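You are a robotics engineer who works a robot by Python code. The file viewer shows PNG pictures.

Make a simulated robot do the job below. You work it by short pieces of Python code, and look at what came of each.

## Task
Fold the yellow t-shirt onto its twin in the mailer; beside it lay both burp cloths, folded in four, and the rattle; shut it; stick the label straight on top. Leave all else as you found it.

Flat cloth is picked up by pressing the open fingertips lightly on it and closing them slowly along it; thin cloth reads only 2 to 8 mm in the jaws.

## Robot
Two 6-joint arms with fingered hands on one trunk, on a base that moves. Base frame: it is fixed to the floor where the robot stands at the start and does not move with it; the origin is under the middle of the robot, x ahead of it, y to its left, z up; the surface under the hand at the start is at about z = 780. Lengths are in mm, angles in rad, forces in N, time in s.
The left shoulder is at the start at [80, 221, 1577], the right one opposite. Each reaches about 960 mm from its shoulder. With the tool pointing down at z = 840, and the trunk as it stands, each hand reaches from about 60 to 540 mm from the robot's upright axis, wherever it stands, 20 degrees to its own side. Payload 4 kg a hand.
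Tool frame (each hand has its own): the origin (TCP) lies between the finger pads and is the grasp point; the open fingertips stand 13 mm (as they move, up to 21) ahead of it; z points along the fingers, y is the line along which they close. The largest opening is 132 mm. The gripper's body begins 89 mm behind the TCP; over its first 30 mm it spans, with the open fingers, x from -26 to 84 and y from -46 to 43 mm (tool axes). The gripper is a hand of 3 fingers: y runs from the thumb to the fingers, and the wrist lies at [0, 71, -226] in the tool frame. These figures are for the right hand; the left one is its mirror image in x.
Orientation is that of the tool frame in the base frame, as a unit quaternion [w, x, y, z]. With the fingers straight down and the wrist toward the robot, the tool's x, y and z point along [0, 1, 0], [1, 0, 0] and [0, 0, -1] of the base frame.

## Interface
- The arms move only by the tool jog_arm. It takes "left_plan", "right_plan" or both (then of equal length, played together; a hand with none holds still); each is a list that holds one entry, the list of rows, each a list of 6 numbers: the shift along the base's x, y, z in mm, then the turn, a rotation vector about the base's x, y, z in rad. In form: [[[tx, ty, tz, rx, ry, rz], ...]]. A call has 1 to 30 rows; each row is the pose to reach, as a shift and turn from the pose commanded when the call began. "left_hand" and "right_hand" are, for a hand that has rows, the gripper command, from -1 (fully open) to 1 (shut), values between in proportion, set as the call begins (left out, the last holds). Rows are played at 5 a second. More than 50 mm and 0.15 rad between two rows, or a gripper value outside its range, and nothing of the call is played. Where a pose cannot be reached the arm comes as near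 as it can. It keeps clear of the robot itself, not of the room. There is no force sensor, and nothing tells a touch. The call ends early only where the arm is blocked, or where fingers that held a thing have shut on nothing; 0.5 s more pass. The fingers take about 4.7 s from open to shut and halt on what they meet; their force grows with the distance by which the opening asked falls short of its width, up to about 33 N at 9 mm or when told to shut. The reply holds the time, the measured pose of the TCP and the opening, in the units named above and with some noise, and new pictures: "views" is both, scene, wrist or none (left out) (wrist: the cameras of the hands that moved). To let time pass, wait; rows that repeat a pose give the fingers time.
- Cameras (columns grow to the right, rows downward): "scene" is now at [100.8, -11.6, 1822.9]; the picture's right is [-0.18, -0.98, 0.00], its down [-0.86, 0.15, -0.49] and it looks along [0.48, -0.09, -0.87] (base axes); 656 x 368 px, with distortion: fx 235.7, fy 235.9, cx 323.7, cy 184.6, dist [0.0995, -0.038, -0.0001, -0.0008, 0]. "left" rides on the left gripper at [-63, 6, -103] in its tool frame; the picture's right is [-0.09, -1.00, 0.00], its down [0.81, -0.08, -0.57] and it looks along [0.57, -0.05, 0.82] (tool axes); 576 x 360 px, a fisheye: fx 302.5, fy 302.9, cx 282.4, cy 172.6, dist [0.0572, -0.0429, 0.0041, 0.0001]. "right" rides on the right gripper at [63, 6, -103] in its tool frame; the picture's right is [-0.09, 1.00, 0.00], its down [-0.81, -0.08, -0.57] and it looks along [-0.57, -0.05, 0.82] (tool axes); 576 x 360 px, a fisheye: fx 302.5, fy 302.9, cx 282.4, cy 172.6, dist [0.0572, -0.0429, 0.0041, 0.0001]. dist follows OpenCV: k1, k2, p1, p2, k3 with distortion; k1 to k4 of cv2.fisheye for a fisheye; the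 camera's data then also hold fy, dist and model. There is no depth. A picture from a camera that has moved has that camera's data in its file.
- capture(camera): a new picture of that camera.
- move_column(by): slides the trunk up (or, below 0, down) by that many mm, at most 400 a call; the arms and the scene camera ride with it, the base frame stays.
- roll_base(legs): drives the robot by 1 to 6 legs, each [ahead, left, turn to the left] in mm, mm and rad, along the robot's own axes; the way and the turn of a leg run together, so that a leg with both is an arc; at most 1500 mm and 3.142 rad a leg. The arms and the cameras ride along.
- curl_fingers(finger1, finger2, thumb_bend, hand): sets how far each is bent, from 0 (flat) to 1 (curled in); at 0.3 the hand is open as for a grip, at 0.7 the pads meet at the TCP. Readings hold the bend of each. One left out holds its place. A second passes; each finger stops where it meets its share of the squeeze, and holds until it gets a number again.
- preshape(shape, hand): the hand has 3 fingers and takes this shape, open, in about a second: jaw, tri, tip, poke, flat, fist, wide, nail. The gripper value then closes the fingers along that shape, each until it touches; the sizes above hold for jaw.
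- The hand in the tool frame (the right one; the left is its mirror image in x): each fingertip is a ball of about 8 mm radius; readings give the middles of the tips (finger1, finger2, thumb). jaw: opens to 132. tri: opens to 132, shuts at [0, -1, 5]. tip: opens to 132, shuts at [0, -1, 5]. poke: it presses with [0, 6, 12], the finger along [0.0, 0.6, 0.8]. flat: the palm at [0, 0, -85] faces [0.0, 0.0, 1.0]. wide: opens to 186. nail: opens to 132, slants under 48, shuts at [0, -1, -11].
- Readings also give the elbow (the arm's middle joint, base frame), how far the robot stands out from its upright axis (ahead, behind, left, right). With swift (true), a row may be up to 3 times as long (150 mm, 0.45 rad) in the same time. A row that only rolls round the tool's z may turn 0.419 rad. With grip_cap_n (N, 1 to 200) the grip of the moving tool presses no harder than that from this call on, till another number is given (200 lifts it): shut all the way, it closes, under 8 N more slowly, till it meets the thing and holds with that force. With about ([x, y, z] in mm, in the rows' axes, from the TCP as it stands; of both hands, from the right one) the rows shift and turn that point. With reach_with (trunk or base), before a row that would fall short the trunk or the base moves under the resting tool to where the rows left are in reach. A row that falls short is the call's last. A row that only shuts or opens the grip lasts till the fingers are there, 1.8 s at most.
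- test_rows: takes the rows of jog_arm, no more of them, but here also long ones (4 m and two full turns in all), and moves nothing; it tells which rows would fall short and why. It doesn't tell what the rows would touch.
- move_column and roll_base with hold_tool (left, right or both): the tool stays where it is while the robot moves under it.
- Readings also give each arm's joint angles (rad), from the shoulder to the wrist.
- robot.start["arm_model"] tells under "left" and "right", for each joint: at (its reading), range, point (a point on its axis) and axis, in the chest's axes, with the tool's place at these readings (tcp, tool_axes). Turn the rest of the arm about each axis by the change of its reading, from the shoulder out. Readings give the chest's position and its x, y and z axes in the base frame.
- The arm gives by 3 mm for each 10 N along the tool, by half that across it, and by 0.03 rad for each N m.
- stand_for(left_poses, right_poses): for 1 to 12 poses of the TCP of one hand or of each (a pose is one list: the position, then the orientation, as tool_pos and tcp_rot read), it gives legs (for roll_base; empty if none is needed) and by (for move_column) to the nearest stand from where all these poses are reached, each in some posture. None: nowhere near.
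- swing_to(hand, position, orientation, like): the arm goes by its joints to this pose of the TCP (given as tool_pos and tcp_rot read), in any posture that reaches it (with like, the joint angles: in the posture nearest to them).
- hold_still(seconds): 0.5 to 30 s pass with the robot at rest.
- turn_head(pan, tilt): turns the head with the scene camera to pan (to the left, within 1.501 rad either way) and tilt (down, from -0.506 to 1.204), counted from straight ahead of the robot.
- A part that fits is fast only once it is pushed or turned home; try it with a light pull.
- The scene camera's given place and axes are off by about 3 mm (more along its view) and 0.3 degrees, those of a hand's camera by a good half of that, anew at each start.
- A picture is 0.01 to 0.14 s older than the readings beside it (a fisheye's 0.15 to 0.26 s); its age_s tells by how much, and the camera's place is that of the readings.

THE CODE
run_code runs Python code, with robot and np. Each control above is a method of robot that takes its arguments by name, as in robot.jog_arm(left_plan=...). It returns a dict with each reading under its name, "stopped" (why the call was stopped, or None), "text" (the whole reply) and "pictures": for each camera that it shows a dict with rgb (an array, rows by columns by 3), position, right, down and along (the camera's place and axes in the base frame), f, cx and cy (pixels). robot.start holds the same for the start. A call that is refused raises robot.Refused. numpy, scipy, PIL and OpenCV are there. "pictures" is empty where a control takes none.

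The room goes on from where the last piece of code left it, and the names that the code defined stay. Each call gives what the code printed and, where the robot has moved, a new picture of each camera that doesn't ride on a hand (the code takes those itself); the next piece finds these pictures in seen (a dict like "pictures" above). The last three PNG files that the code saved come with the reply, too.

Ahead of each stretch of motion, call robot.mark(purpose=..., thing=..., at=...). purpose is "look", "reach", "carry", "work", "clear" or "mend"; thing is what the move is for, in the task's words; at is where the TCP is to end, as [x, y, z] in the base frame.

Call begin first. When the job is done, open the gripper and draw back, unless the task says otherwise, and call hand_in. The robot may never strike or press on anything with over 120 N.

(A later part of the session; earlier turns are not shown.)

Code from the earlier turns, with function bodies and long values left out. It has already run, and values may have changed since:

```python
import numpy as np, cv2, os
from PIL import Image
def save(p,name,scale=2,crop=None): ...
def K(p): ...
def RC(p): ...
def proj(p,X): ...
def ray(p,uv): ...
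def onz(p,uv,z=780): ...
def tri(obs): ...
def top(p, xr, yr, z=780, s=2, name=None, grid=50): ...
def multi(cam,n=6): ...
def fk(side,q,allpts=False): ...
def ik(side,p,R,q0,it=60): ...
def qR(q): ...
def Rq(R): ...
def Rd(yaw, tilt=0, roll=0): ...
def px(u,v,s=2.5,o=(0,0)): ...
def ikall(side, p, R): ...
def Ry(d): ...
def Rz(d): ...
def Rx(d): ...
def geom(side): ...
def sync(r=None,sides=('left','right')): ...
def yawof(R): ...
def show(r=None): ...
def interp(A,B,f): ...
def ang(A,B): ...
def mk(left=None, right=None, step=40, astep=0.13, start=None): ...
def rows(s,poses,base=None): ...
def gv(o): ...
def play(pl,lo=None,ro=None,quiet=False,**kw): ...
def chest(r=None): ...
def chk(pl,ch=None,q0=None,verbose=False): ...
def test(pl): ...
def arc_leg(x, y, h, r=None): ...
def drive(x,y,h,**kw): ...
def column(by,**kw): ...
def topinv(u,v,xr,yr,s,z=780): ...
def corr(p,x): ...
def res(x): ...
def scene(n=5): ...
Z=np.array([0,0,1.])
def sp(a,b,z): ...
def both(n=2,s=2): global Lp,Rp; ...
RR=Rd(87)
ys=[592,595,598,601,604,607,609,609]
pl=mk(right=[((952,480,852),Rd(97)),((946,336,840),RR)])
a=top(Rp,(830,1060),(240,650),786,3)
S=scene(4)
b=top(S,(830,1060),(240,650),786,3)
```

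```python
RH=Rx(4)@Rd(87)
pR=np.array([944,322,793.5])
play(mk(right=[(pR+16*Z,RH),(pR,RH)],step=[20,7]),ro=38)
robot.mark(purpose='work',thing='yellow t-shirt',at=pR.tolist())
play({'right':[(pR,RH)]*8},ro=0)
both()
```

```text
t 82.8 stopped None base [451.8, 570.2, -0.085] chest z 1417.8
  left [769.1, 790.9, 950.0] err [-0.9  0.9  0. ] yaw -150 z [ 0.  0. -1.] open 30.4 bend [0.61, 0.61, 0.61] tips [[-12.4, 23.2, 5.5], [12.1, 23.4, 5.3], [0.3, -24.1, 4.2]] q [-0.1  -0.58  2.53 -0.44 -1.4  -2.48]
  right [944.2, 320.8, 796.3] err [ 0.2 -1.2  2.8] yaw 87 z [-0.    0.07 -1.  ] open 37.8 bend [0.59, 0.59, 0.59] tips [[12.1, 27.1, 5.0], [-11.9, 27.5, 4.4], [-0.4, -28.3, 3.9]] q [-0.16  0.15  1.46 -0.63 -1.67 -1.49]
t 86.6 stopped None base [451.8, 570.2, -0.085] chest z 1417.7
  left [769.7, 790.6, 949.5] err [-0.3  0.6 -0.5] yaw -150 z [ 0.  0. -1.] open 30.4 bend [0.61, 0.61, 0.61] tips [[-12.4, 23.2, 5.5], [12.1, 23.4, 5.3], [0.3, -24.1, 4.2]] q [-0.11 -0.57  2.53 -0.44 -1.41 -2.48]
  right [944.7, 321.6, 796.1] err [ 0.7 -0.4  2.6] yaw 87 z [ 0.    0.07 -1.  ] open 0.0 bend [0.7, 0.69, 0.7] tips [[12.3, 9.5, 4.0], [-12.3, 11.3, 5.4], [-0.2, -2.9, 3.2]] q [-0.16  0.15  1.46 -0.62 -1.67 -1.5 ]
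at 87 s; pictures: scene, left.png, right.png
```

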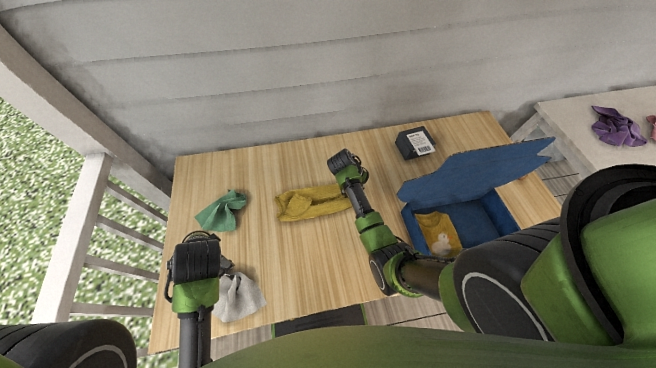

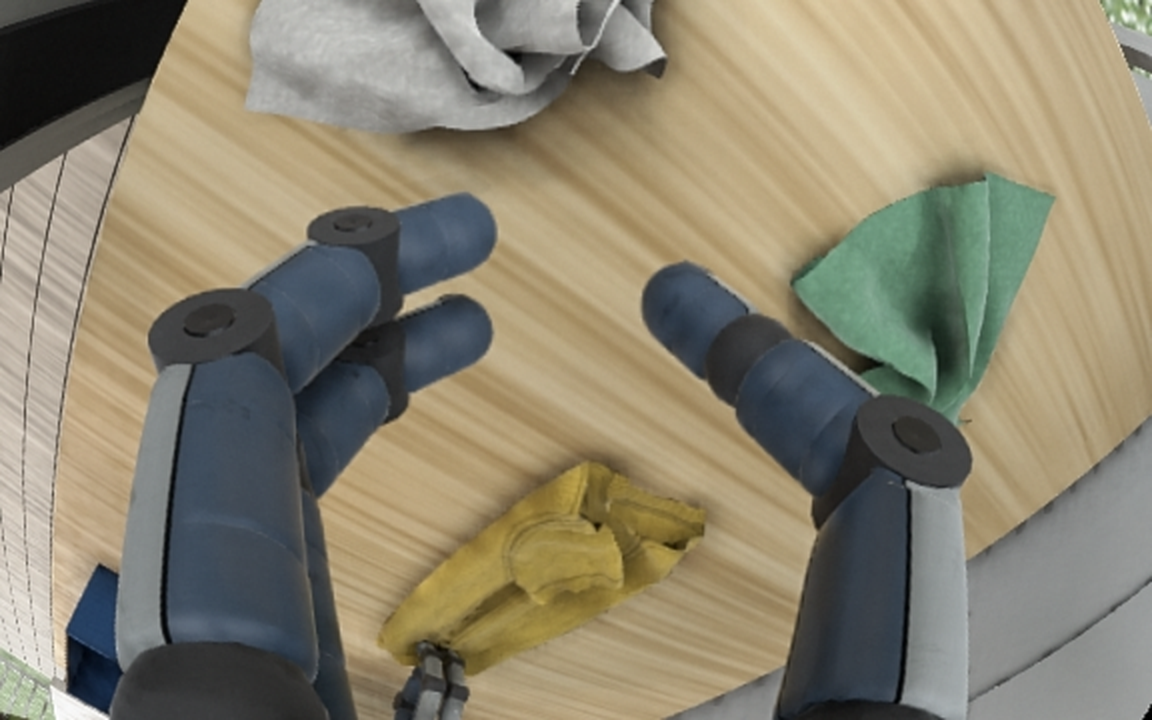

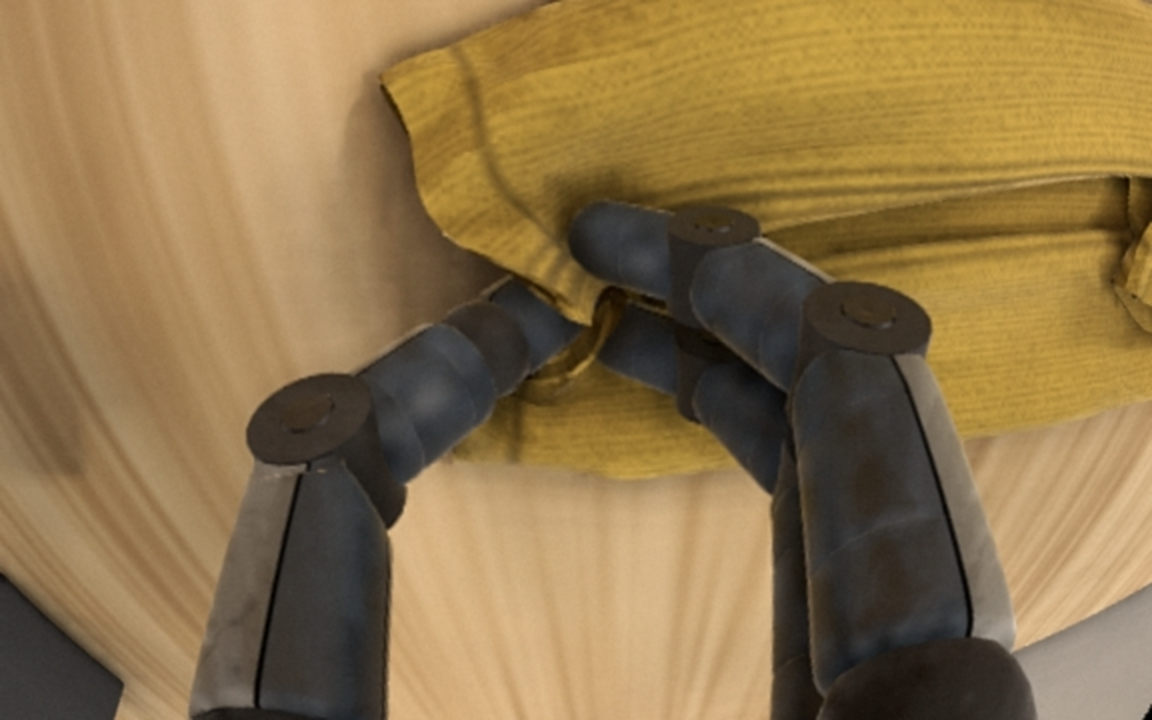

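```python
arc=[((944,328,812),RH),((945,352,850),Rx(4)@Rd(90)),((948,400,895),Ry(-5)@Rx(4)@Rd(96)),((951,448,915),Ry(-9)@Rx(4)@Rd(99)),((954,500,897),Ry(-9)@Rx(2)@Rd(98)),((957,542,855),Ry(-3)@Rd(93)),((958,562,815),Rd(88))]
pl=mk(right=arc,step=22)
Q=chk(pl); print(np.round(Q['right'][:,5],2))
robot.mark(purpose='work',thing='yellow t-shirt',at=[958,562,815])
play(mk(right=arc[:2],step=[10,18]))
both()
```

```text
right n 19 bad rows [] qmin [-0.65  0.14  1.07 -0.73 -1.94 -1.59] qmax [-0.17  0.44  1.79 -0.59 -1.71 -1.06]
[-1.71 -1.74 -1.77 -1.8  -1.82 -1.83 -1.84 -1.85 -1.85 -1.86 -1.87 -1.88
 -1.89 -1.91 -1.93 -1.94 -1.93 -1.92 -1.9 ]
t 88.5 stopped None base [451.8, 570.2, -0.085] chest z 1417.7
  left [770.0, 790.3, 949.5] err [ 0.   0.3 -0.5] yaw -150 z [ 0.  0. -1.] open 30.4 bend [0.61, 0.61, 0.61] tips [[-12.4, 23.2, 5.5], [12.1, 23.4, 5.3], [0.3, -24.1, 4.2]] q [-0.11 -0.57  2.53 -0.44 -1.41 -2.48]
  right [945.3, 351.6, 850.2] err [ 0.3 -0.4  0.2] yaw 90 z [-0.    0.07 -1.  ] open 0.0 bend [0.7, 0.69, 0.7] tips [[12.3, 9.5, 4.0], [-12.3, 11.3, 5.4], [-0.2, -2.9, 3.2]] q [-0.22  0.15  1.61 -0.64 -1.81 -1.57]
at 89 s; pictures: scene, left.png, right.png
```

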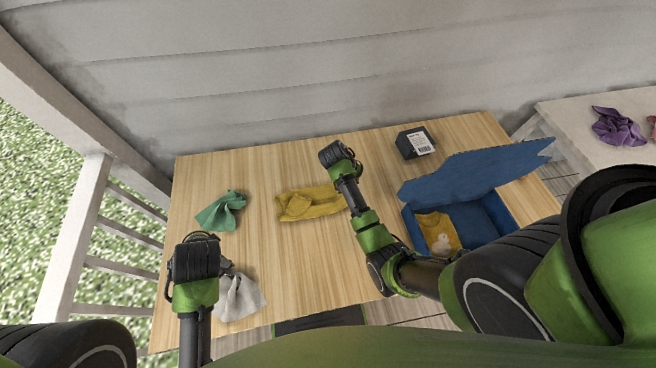

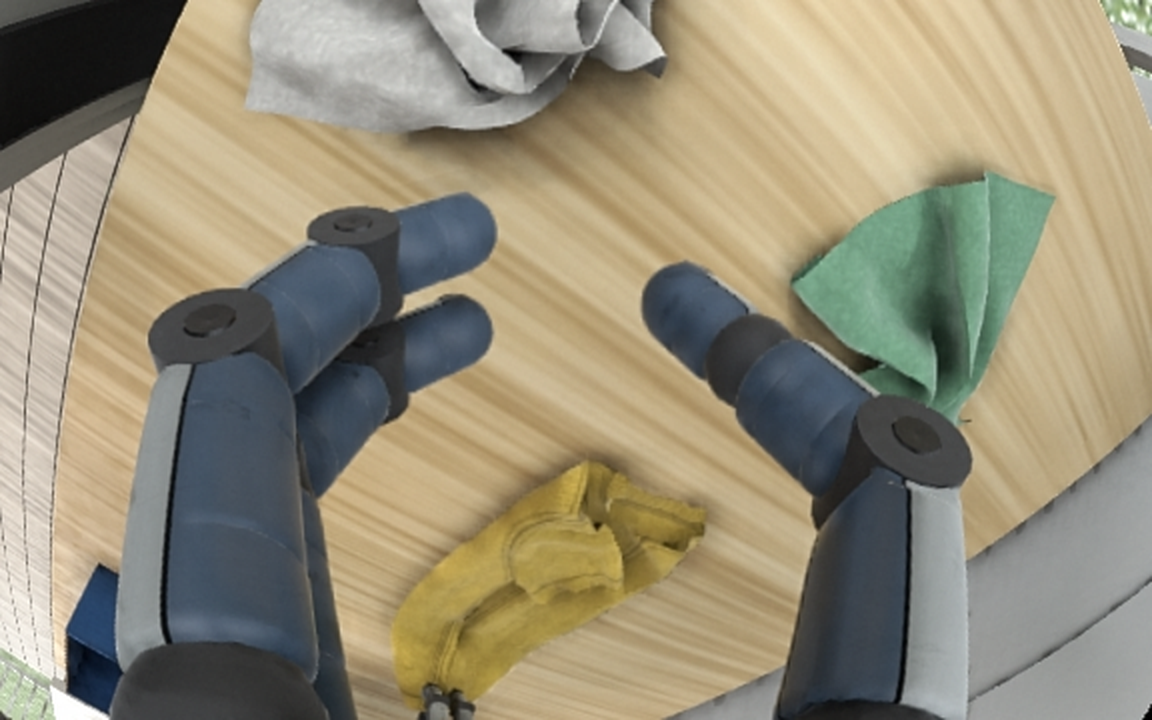

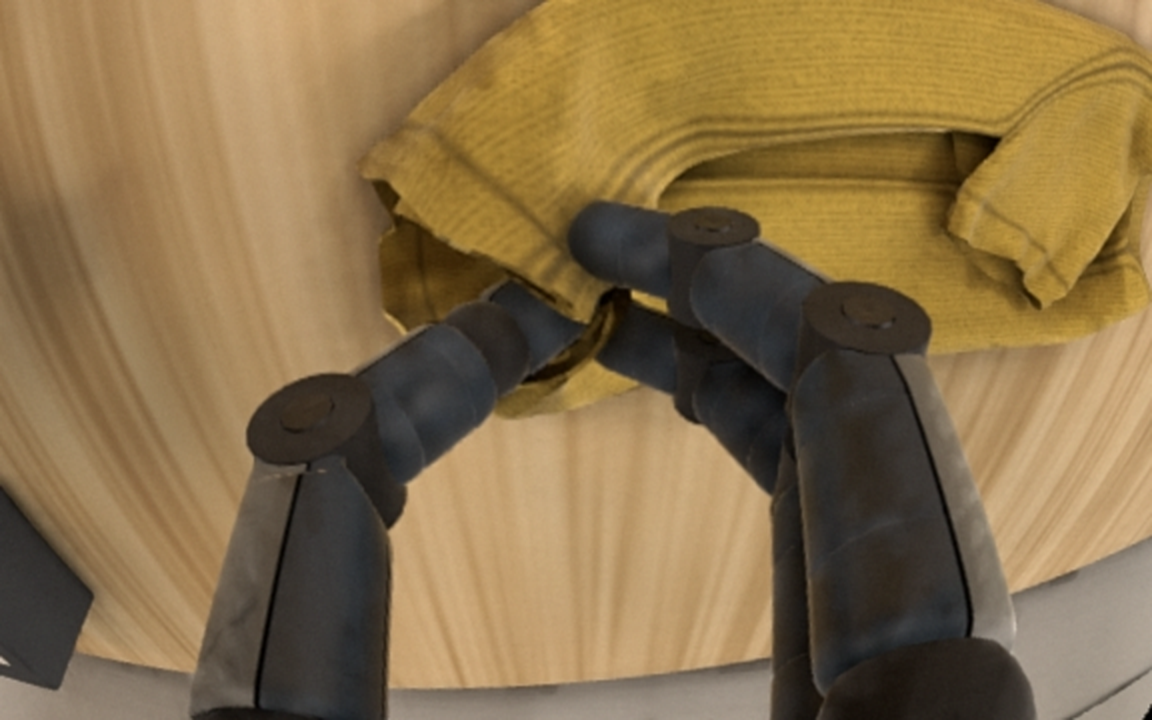

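```python
play(mk(right=arc[2:],step=20))
both()
S=scene(4);b=top(S,(830,1060),(350,700),790,3,'top.png')
```

```text
t 92.4 stopped None base [451.8, 570.2, -0.085] chest z 1417.7
  left [770.1, 791.0, 949.3] err [ 0.1  1.  -0.7] yaw -150 z [ 0.  0. -1.] open 30.4 bend [0.61, 0.61, 0.61] tips [[-12.4, 23.2, 5.5], [12.1, 23.4, 5.3], [0.3, -24.1, 4.2]] q [-0.11 -0.58  2.53 -0.44 -1.4  -2.47]
  right [957.8, 561.4, 815.0] err [-0.2 -0.6  0. ] yaw 88 z [-0.  0. -1.] open 0.0 bend [0.7, 0.69, 0.7] tips [[12.3, 9.5, 4.0], [-12.3, 11.3, 5.4], [-0.2, -2.9, 3.2]] q [-0.66  0.43  1.1  -0.59 -1.92 -1.06]
at 93 s; pictures: scene, left.png, right.png, top.png
```

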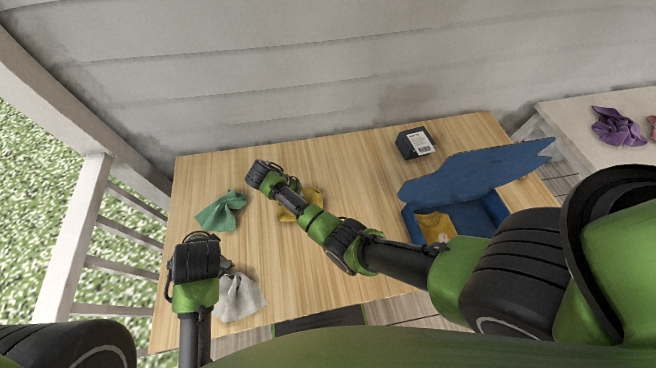

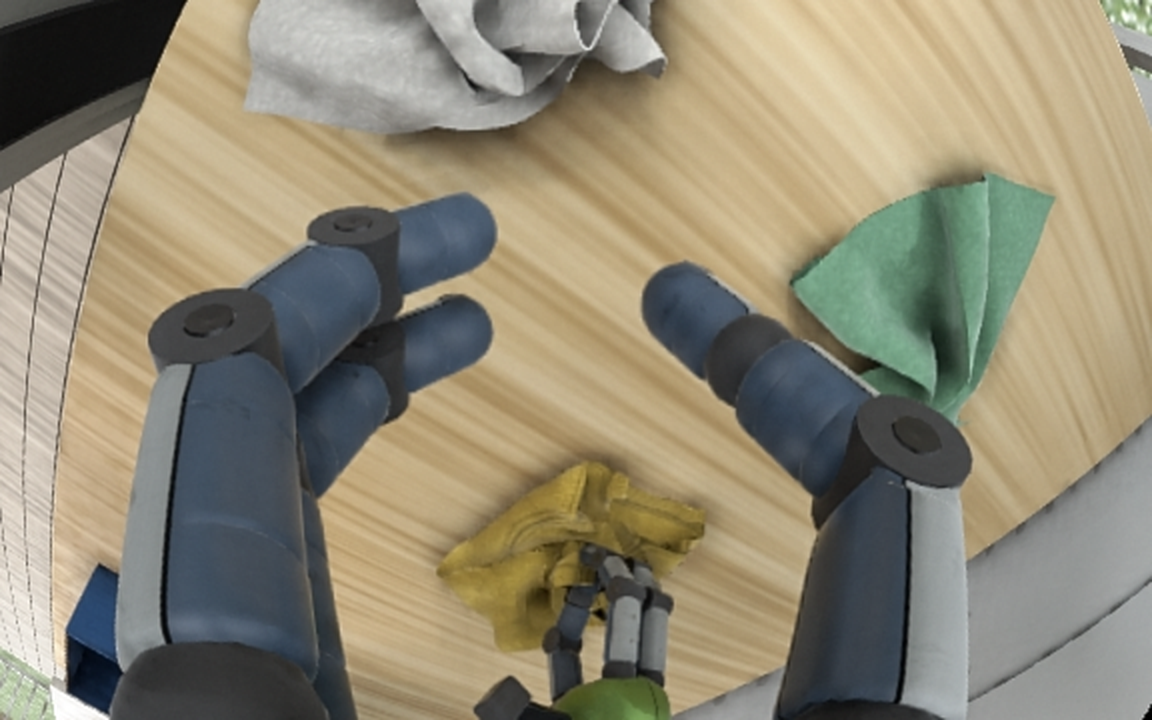

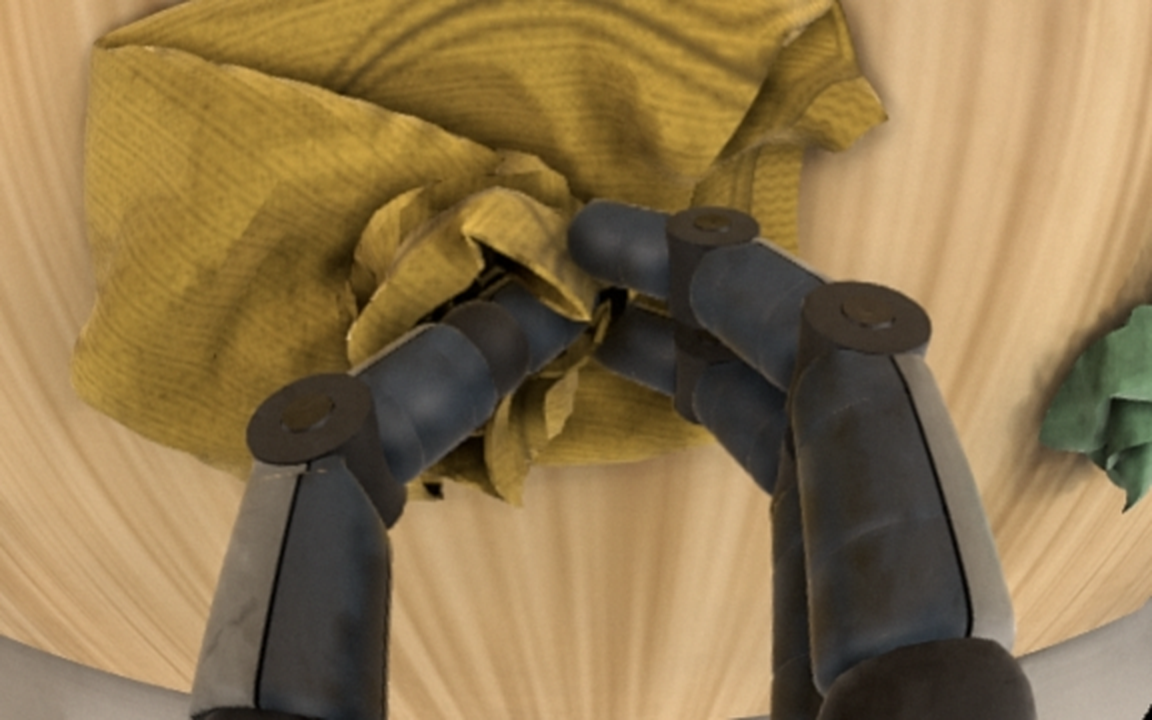

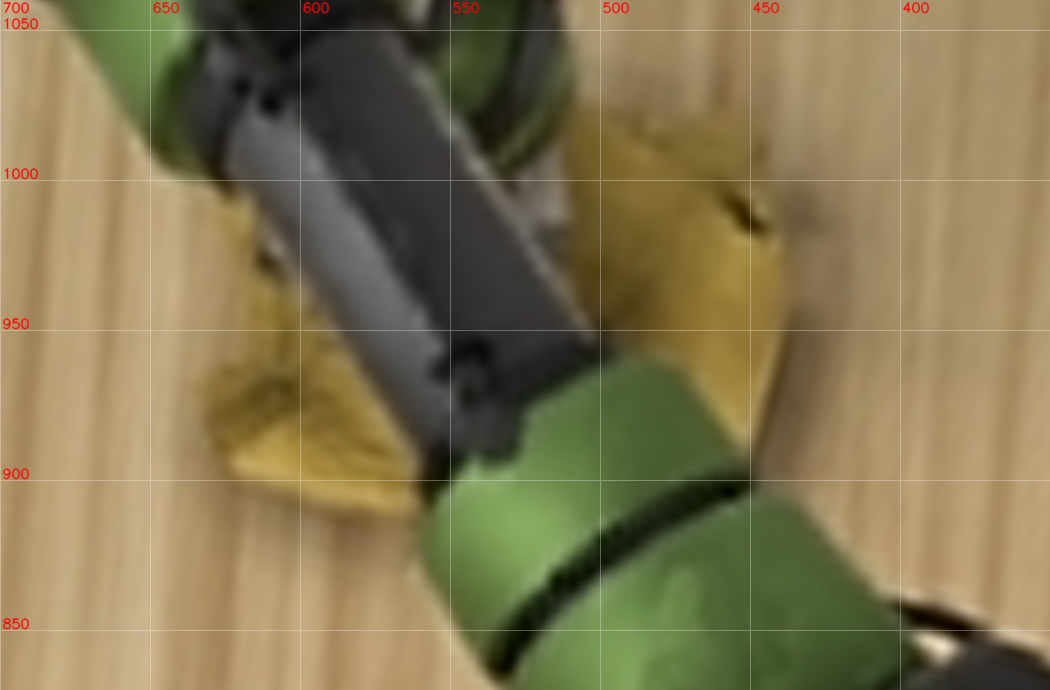

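```python
RR=Rd(88)
play(mk(right=[((958,572,812),RR)],step=8),quiet=True)
robot.mark(purpose='clear',thing='yellow t-shirt',at=[950,560,880])
w=[((958,y,z),RR) for y,z in [(575,812),(582,812),(591,812),(602,813),(615,814),(626,818),(632,835)]]+[((955,615,865),Ry(-6)@Rd(97)),((950,570,885),Ry(-8)@Rd(102))]
pl=mk(right=w,step=48,astep=0.148); chk(pl)
play(pl,ro=24)
both()
a=top(Rp,(830,1060),(390,700),792,3);b=top(Lp,(830,1060),(390,700),792,3)
Image.fromarray(np.hstack([a,b])).save('top.png')
```

```text
right n 11 bad rows [] qmin [-0.77  0.3   0.87 -0.75 -1.94 -1.31] qmax [-0.67  0.58  1.48 -0.54 -1.88 -0.93]
t 96.3 stopped None base [451.8, 570.2, -0.085] chest z 1417.7
  left [769.9, 790.8, 949.7] err [-0.1  0.8 -0.3] yaw -150 z [ 0.  0. -1.] open 30.4 bend [0.61, 0.61, 0.61] tips [[-12.4, 23.2, 5.5], [12.1, 23.4, 5.3], [0.3, -24.1, 4.2]] q [-0.11 -0.57  2.53 -0.44 -1.41 -2.48]
  right [950.0, 569.1, 885.8] err [ 0.  -0.9  0.8] yaw 102 z [ 0.14  0.   -0.99] open 23.3 bend [0.63, 0.63, 0.63] tips [[11.9, 20.4, 4.4], [-11.7, 19.7, 4.6], [-0.6, -22.3, 4.5]] q [-0.73  0.3   1.5  -0.76 -1.92 -1.31]
at 96 s; pictures: scene, left.png, right.png, top.png
```

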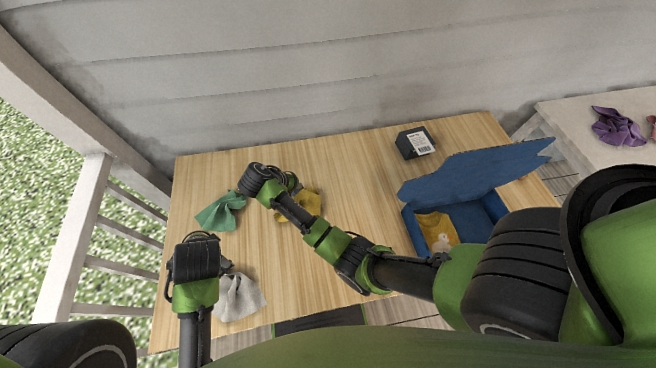

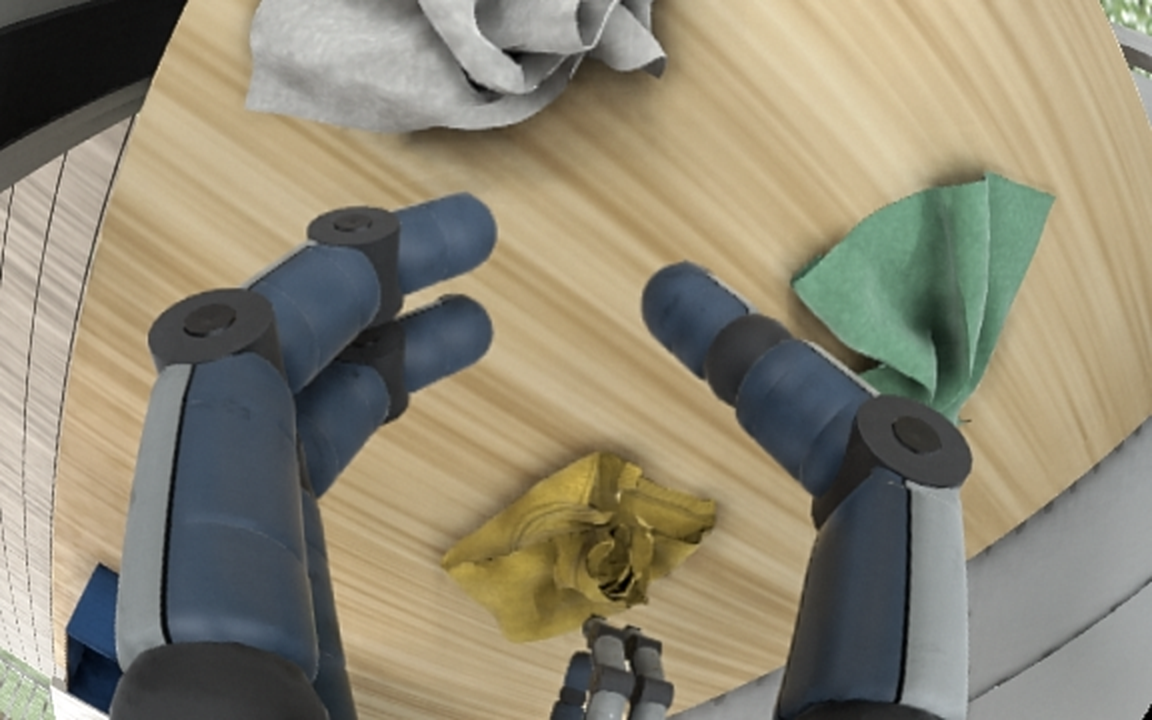

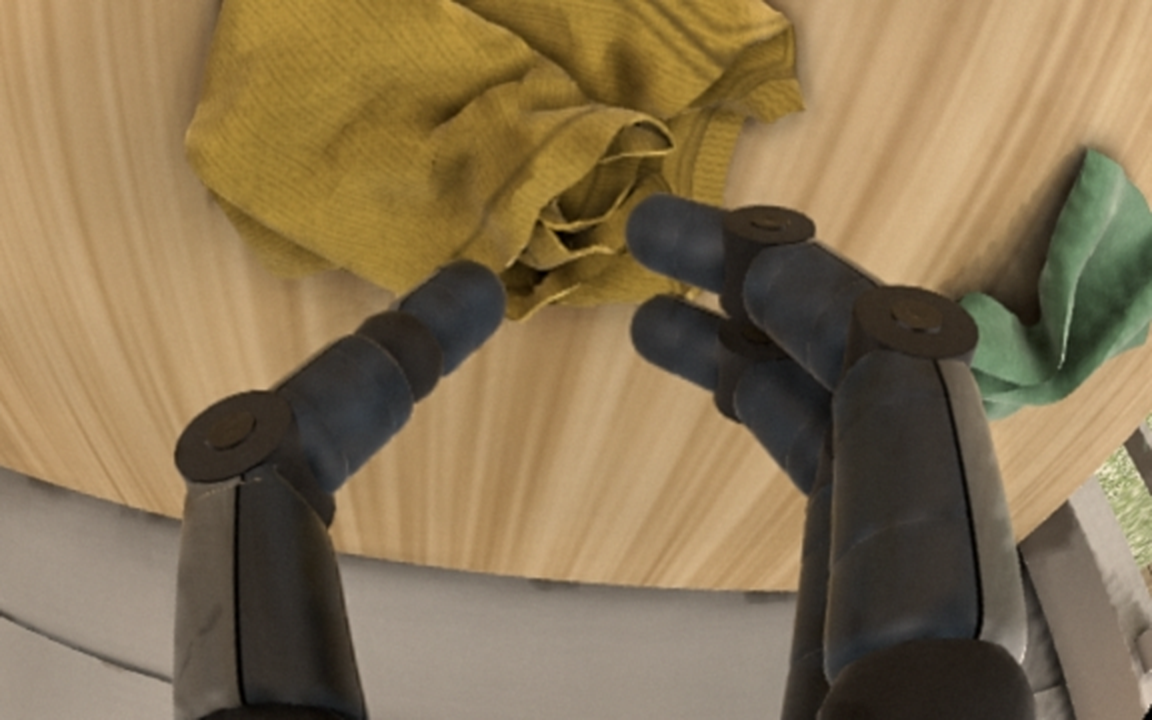

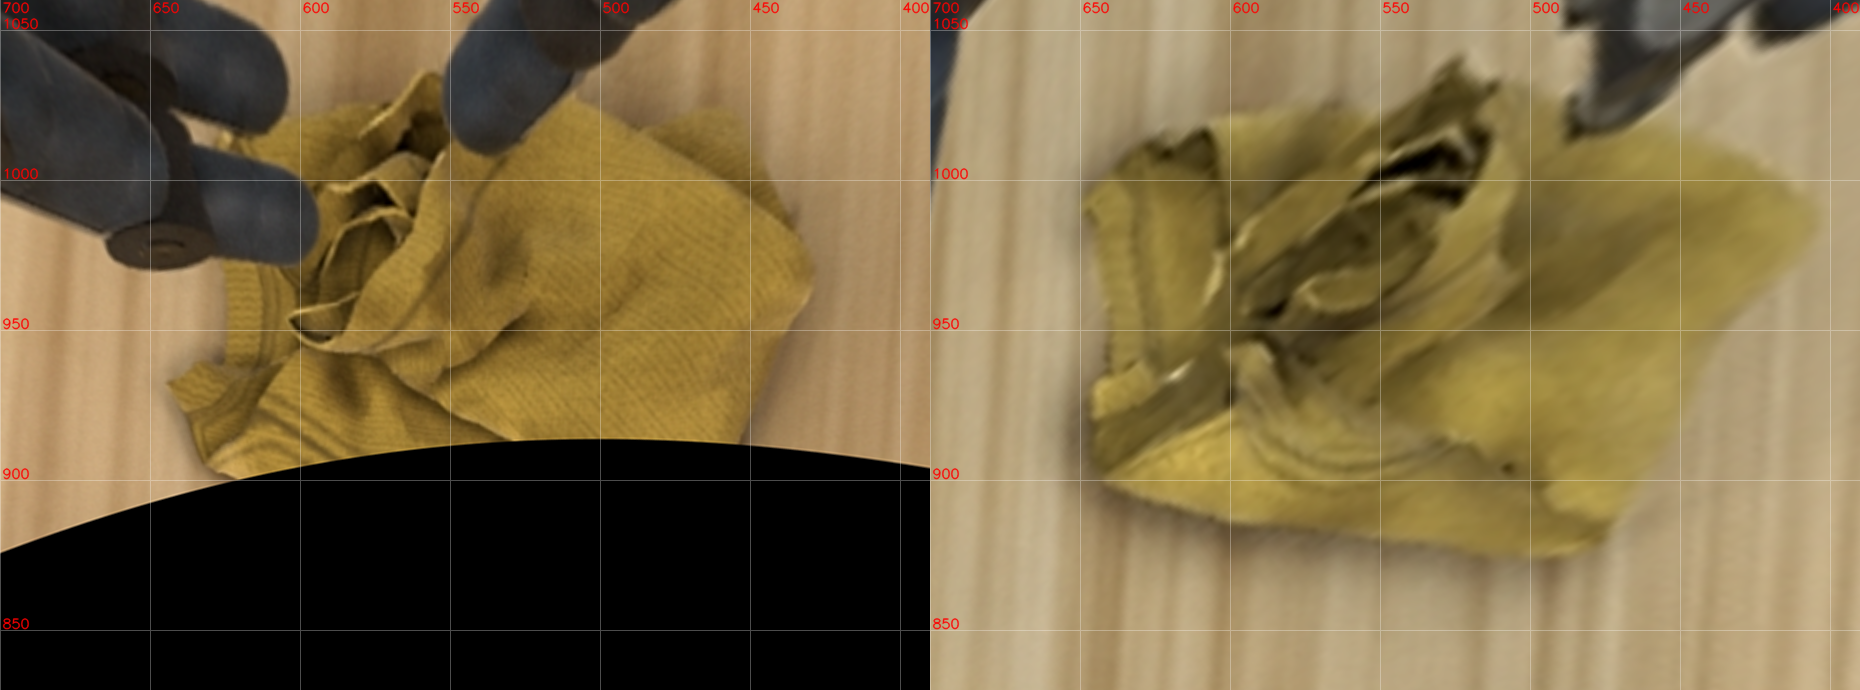

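```python
Lq=multi('left',6);Rq_=multi('right',6)
save(Lq,'left.png',10,(215,215,370,330));save(Rq_,'right.png',7,(200,0,420,175))
S=scene(6); save(S,'c1.png',14,(250,165,345,240))
```

```text
at 96 s; pictures: left.png, right.png, c1.png
```

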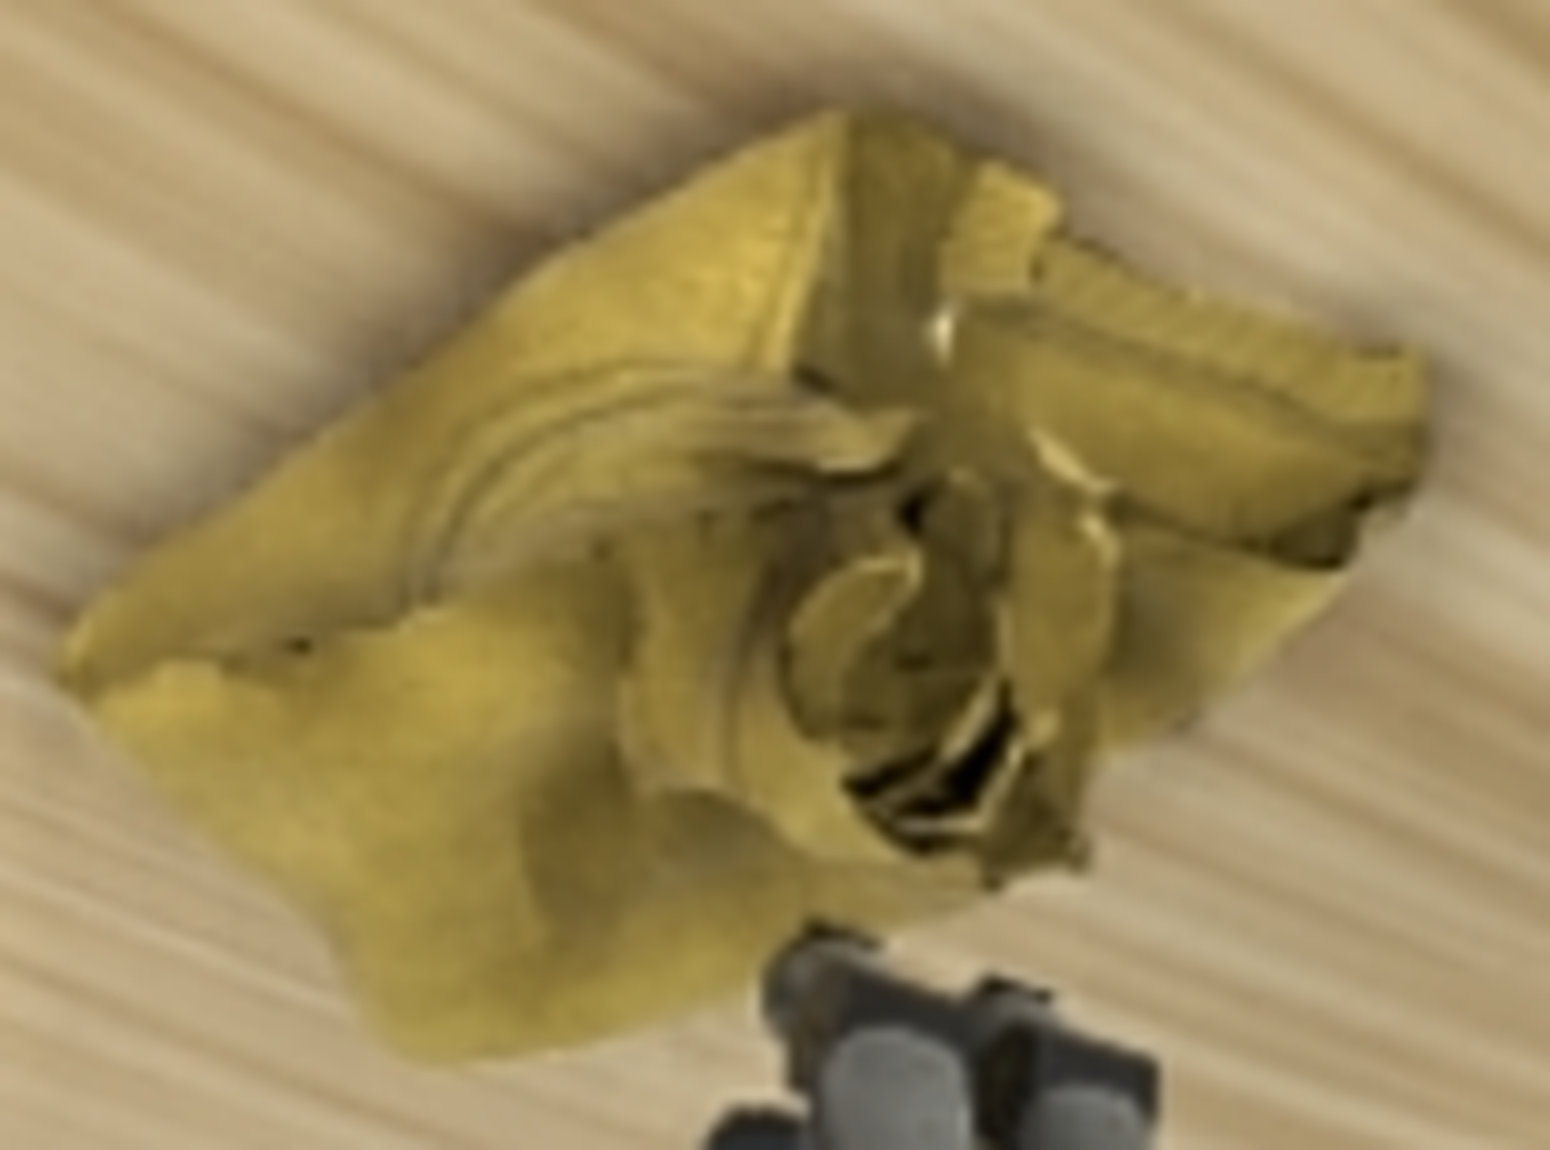

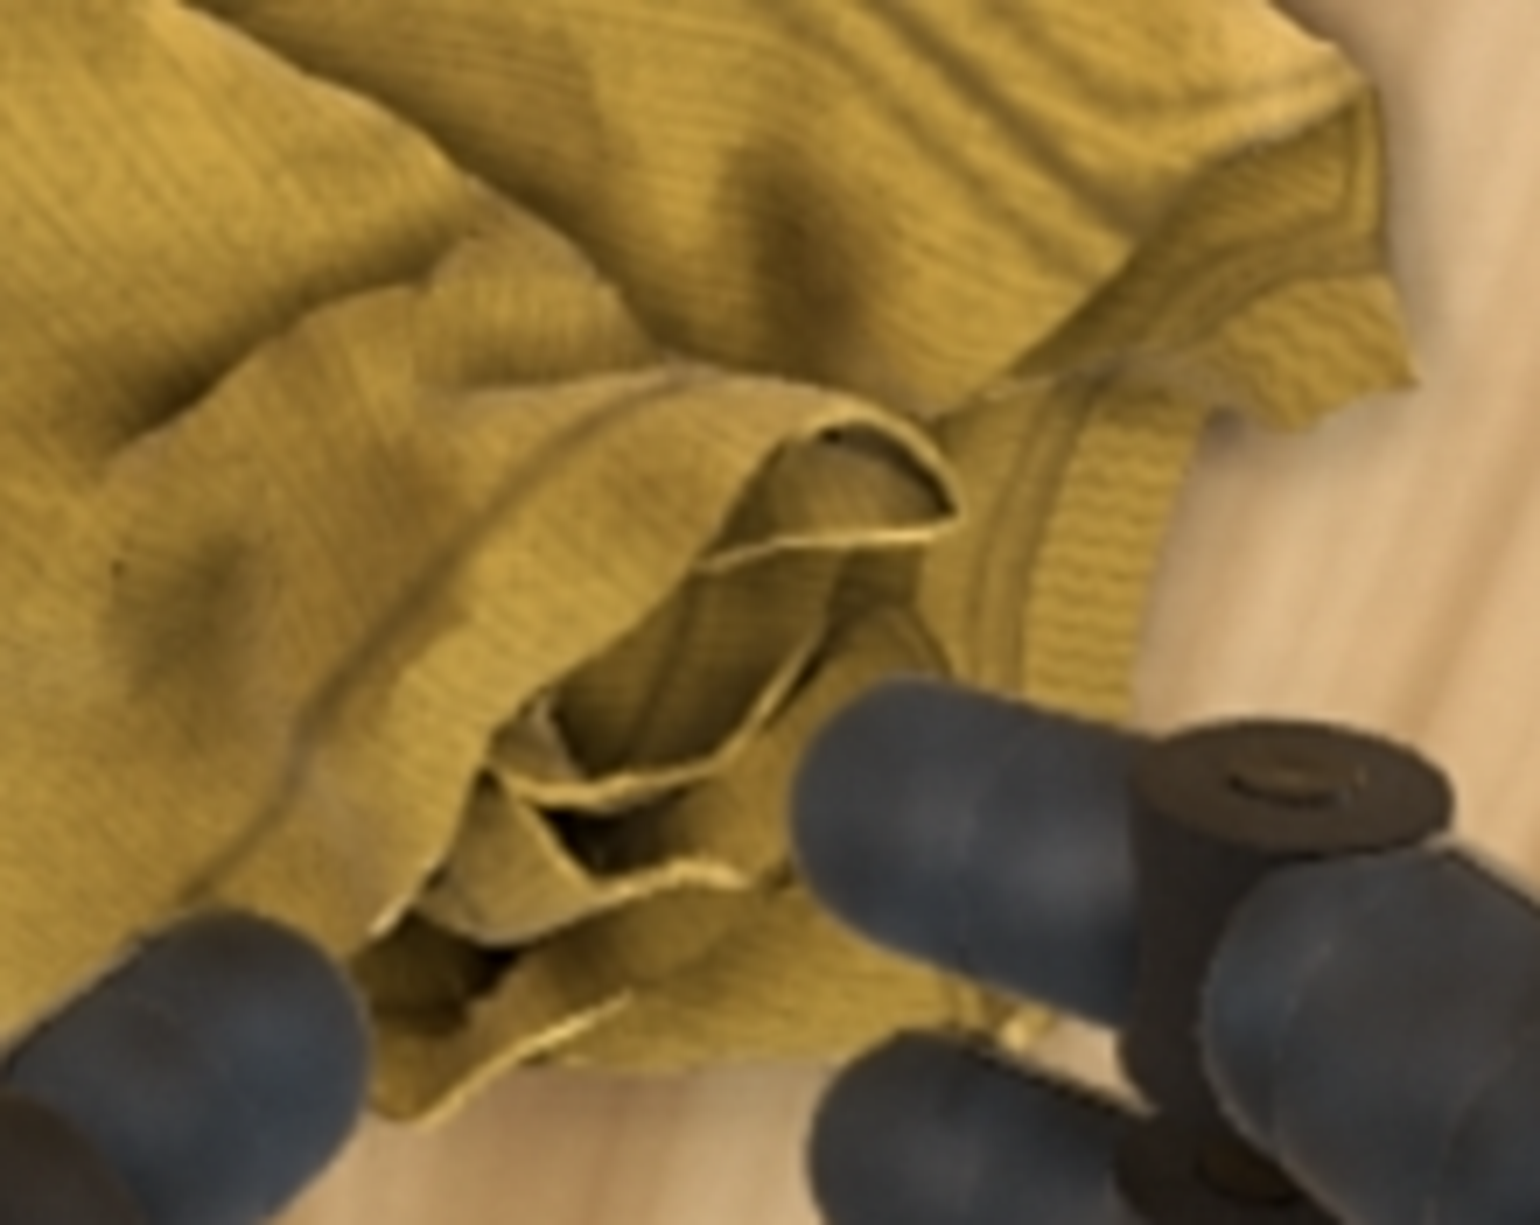

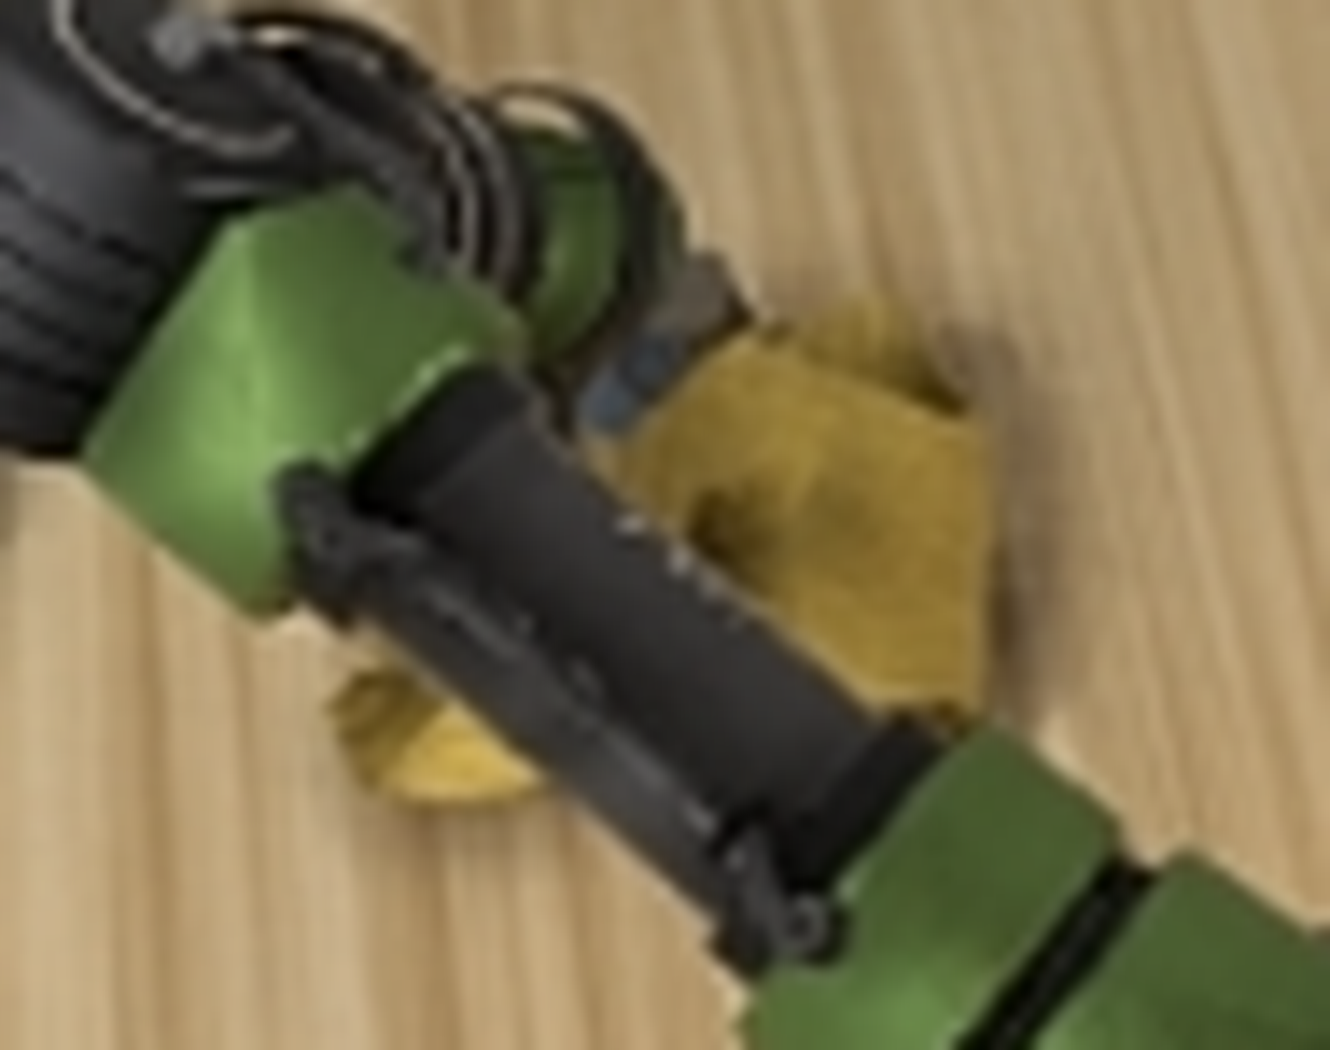

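```python
def epi(pa,uva,pb,zs=(785,795,805,815,825,835)):
    return [(z,np.round(proj(pb,onz(pa,[uva],z))[0],1).tolist(),onz(pa,[uva],z)[0].tolist()) for z in zs]
ol=(215,215);orr=(200,0)
pts={'near loop':px(958,515,7,orr),'near loop top':px(840,410,7,orr),'body edge mid':px(490,745,7,orr),'body edge far':px(375,935,7,orr),'far corner':px(410,1120,7,orr),'flap1':px(730,760,7,orr),'flap2':px(745,882,7,orr),'hump':px(310,315,7,orr),'fold corner':px(187,150,2)}
im=np.array(Image.fromarray(Lq['rgb']).crop((215,215,370,330)).resize((1550,1150),Image.LANCZOS))
cols=[(255,0,0),(0,255,0),(0,0,255),(255,0,255),(0,255,255),(255,255,255),(0,0,0),(255,128,0),(128,0,255)]
for (k,uv),c in zip(pts.items(),cols):
    for z,u,X in epi(Rq_,uv,Lq):
        q=(int((u[0]+.5-215)*10),int((u[1]+.5-215)*10)); cv2.circle(im,q,4,c,-1); cv2.putText(im,str(z),(q[0]+6,q[1]),0,0.45,c,1,cv2.LINE_AA)
    print(k,c,onz(Rq_,[uv],810))
Image.fromarray(im).save('left.png')
```

```text
near loop (255, 0, 0) [[946.  599.9 810. ]]
near loop top (0, 255, 0) [[938.  588.2 810. ]]
body edge mid (0, 0, 255) [[974.1 562.5 810. ]]
body edge far (255, 0, 255) [[996.7 553.2 810. ]]
far corner (0, 255, 255) [[1020.   558.1  810. ]]
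flap1 (255, 255, 255) [[973.  584.4 810. ]]
flap2 (0, 0, 0) [[986.2 587.9 810. ]]
hump (255, 128, 0) [[934.8 544.2 810. ]]
fold corner (128, 0, 255) [[958.1 442.6 810. ]]
at 96 s; pictures: left.png
```

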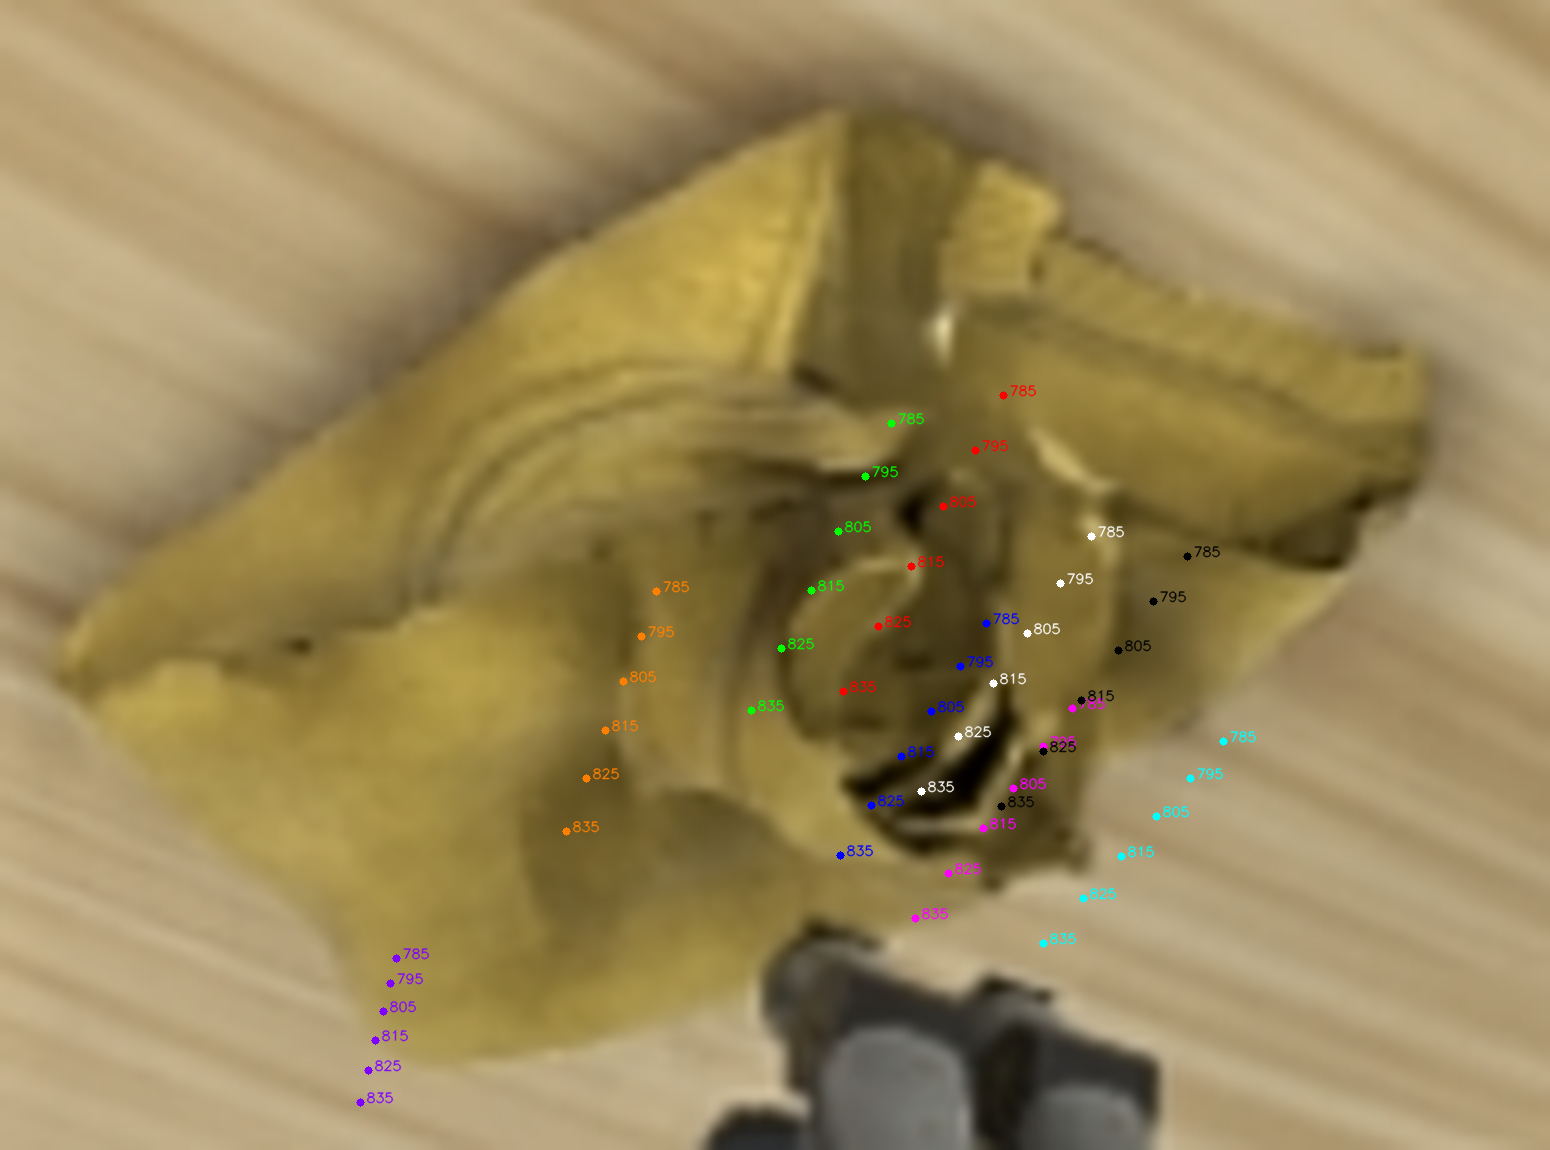

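```python
RA=Rd(155); pA=np.array([941,581,814.])
robot.mark(purpose='mend',thing='yellow t-shirt',at=pA.tolist())
pl=mk(right=[(pA+48*Z,RA),(pA,RA)],step=[30,14]); chk(pl)
play(pl,ro=32)
both(); a0=np.hstack([Lp['rgb'],Rp['rgb']]); save(a0,'c1.png',1.4)
play({'right':[(pA,RA)]*7},ro=0)
both()
```

```text
right n 12 bad rows [] qmin [-0.73  0.19  1.44 -0.76 -1.85 -2.09] qmax [-0.71  0.29  1.57 -0.6  -1.3  -1.4 ]
t 99.3 stopped None base [451.8, 570.2, -0.085] chest z 1417.7
  left [769.9, 790.9, 949.7] err [-0.1  0.9 -0.3] yaw -150 z [ 0.  0. -1.] open 30.4 bend [0.61, 0.61, 0.61] tips [[-12.4, 23.2, 5.5], [12.1, 23.4, 5.3], [0.3, -24.1, 4.2]] q [-0.11 -0.57  2.53 -0.44 -1.41 -2.48]
  right [940.9, 580.2, 814.0] err [-0.1 -0.8  0. ] yaw 155 z [-0. -0. -1.] open 29.9 bend [0.6, 0.6, 0.61] tips [[11.6, 24.0, 4.9], [-12.0, 23.3, 6.4], [-0.5, -24.0, 5.0]] q [-0.72  0.18  1.45 -0.62 -1.31 -2.01]
t 104.1 stopped None base [451.8, 570.2, -0.085] chest z 1417.7
  left [769.9, 790.8, 949.7] err [-0.1  0.8 -0.3] yaw -150 z [ 0.  0. -1.] open 30.4 bend [0.61, 0.61, 0.61] tips [[-12.4, 23.2, 5.5], [12.1, 23.4, 5.3], [0.3, -24.1, 4.2]] q [-0.11 -0.57  2.53 -0.44 -1.41 -2.48]
  right [940.8, 580.1, 814.0] err [-0.2 -0.9  0. ] yaw 155 z [-0. -0. -1.] open 0.0 bend [0.7, 0.71, 0.7] tips [[12.9, 5.7, 6.5], [-12.1, 3.6, 5.5], [0.3, -6.2, 5.4]] q [-0.72  0.18  1.45 -0.62 -1.31 -2.01]
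at 104 s; pictures: scene, c1.png, left.png, right.png
```

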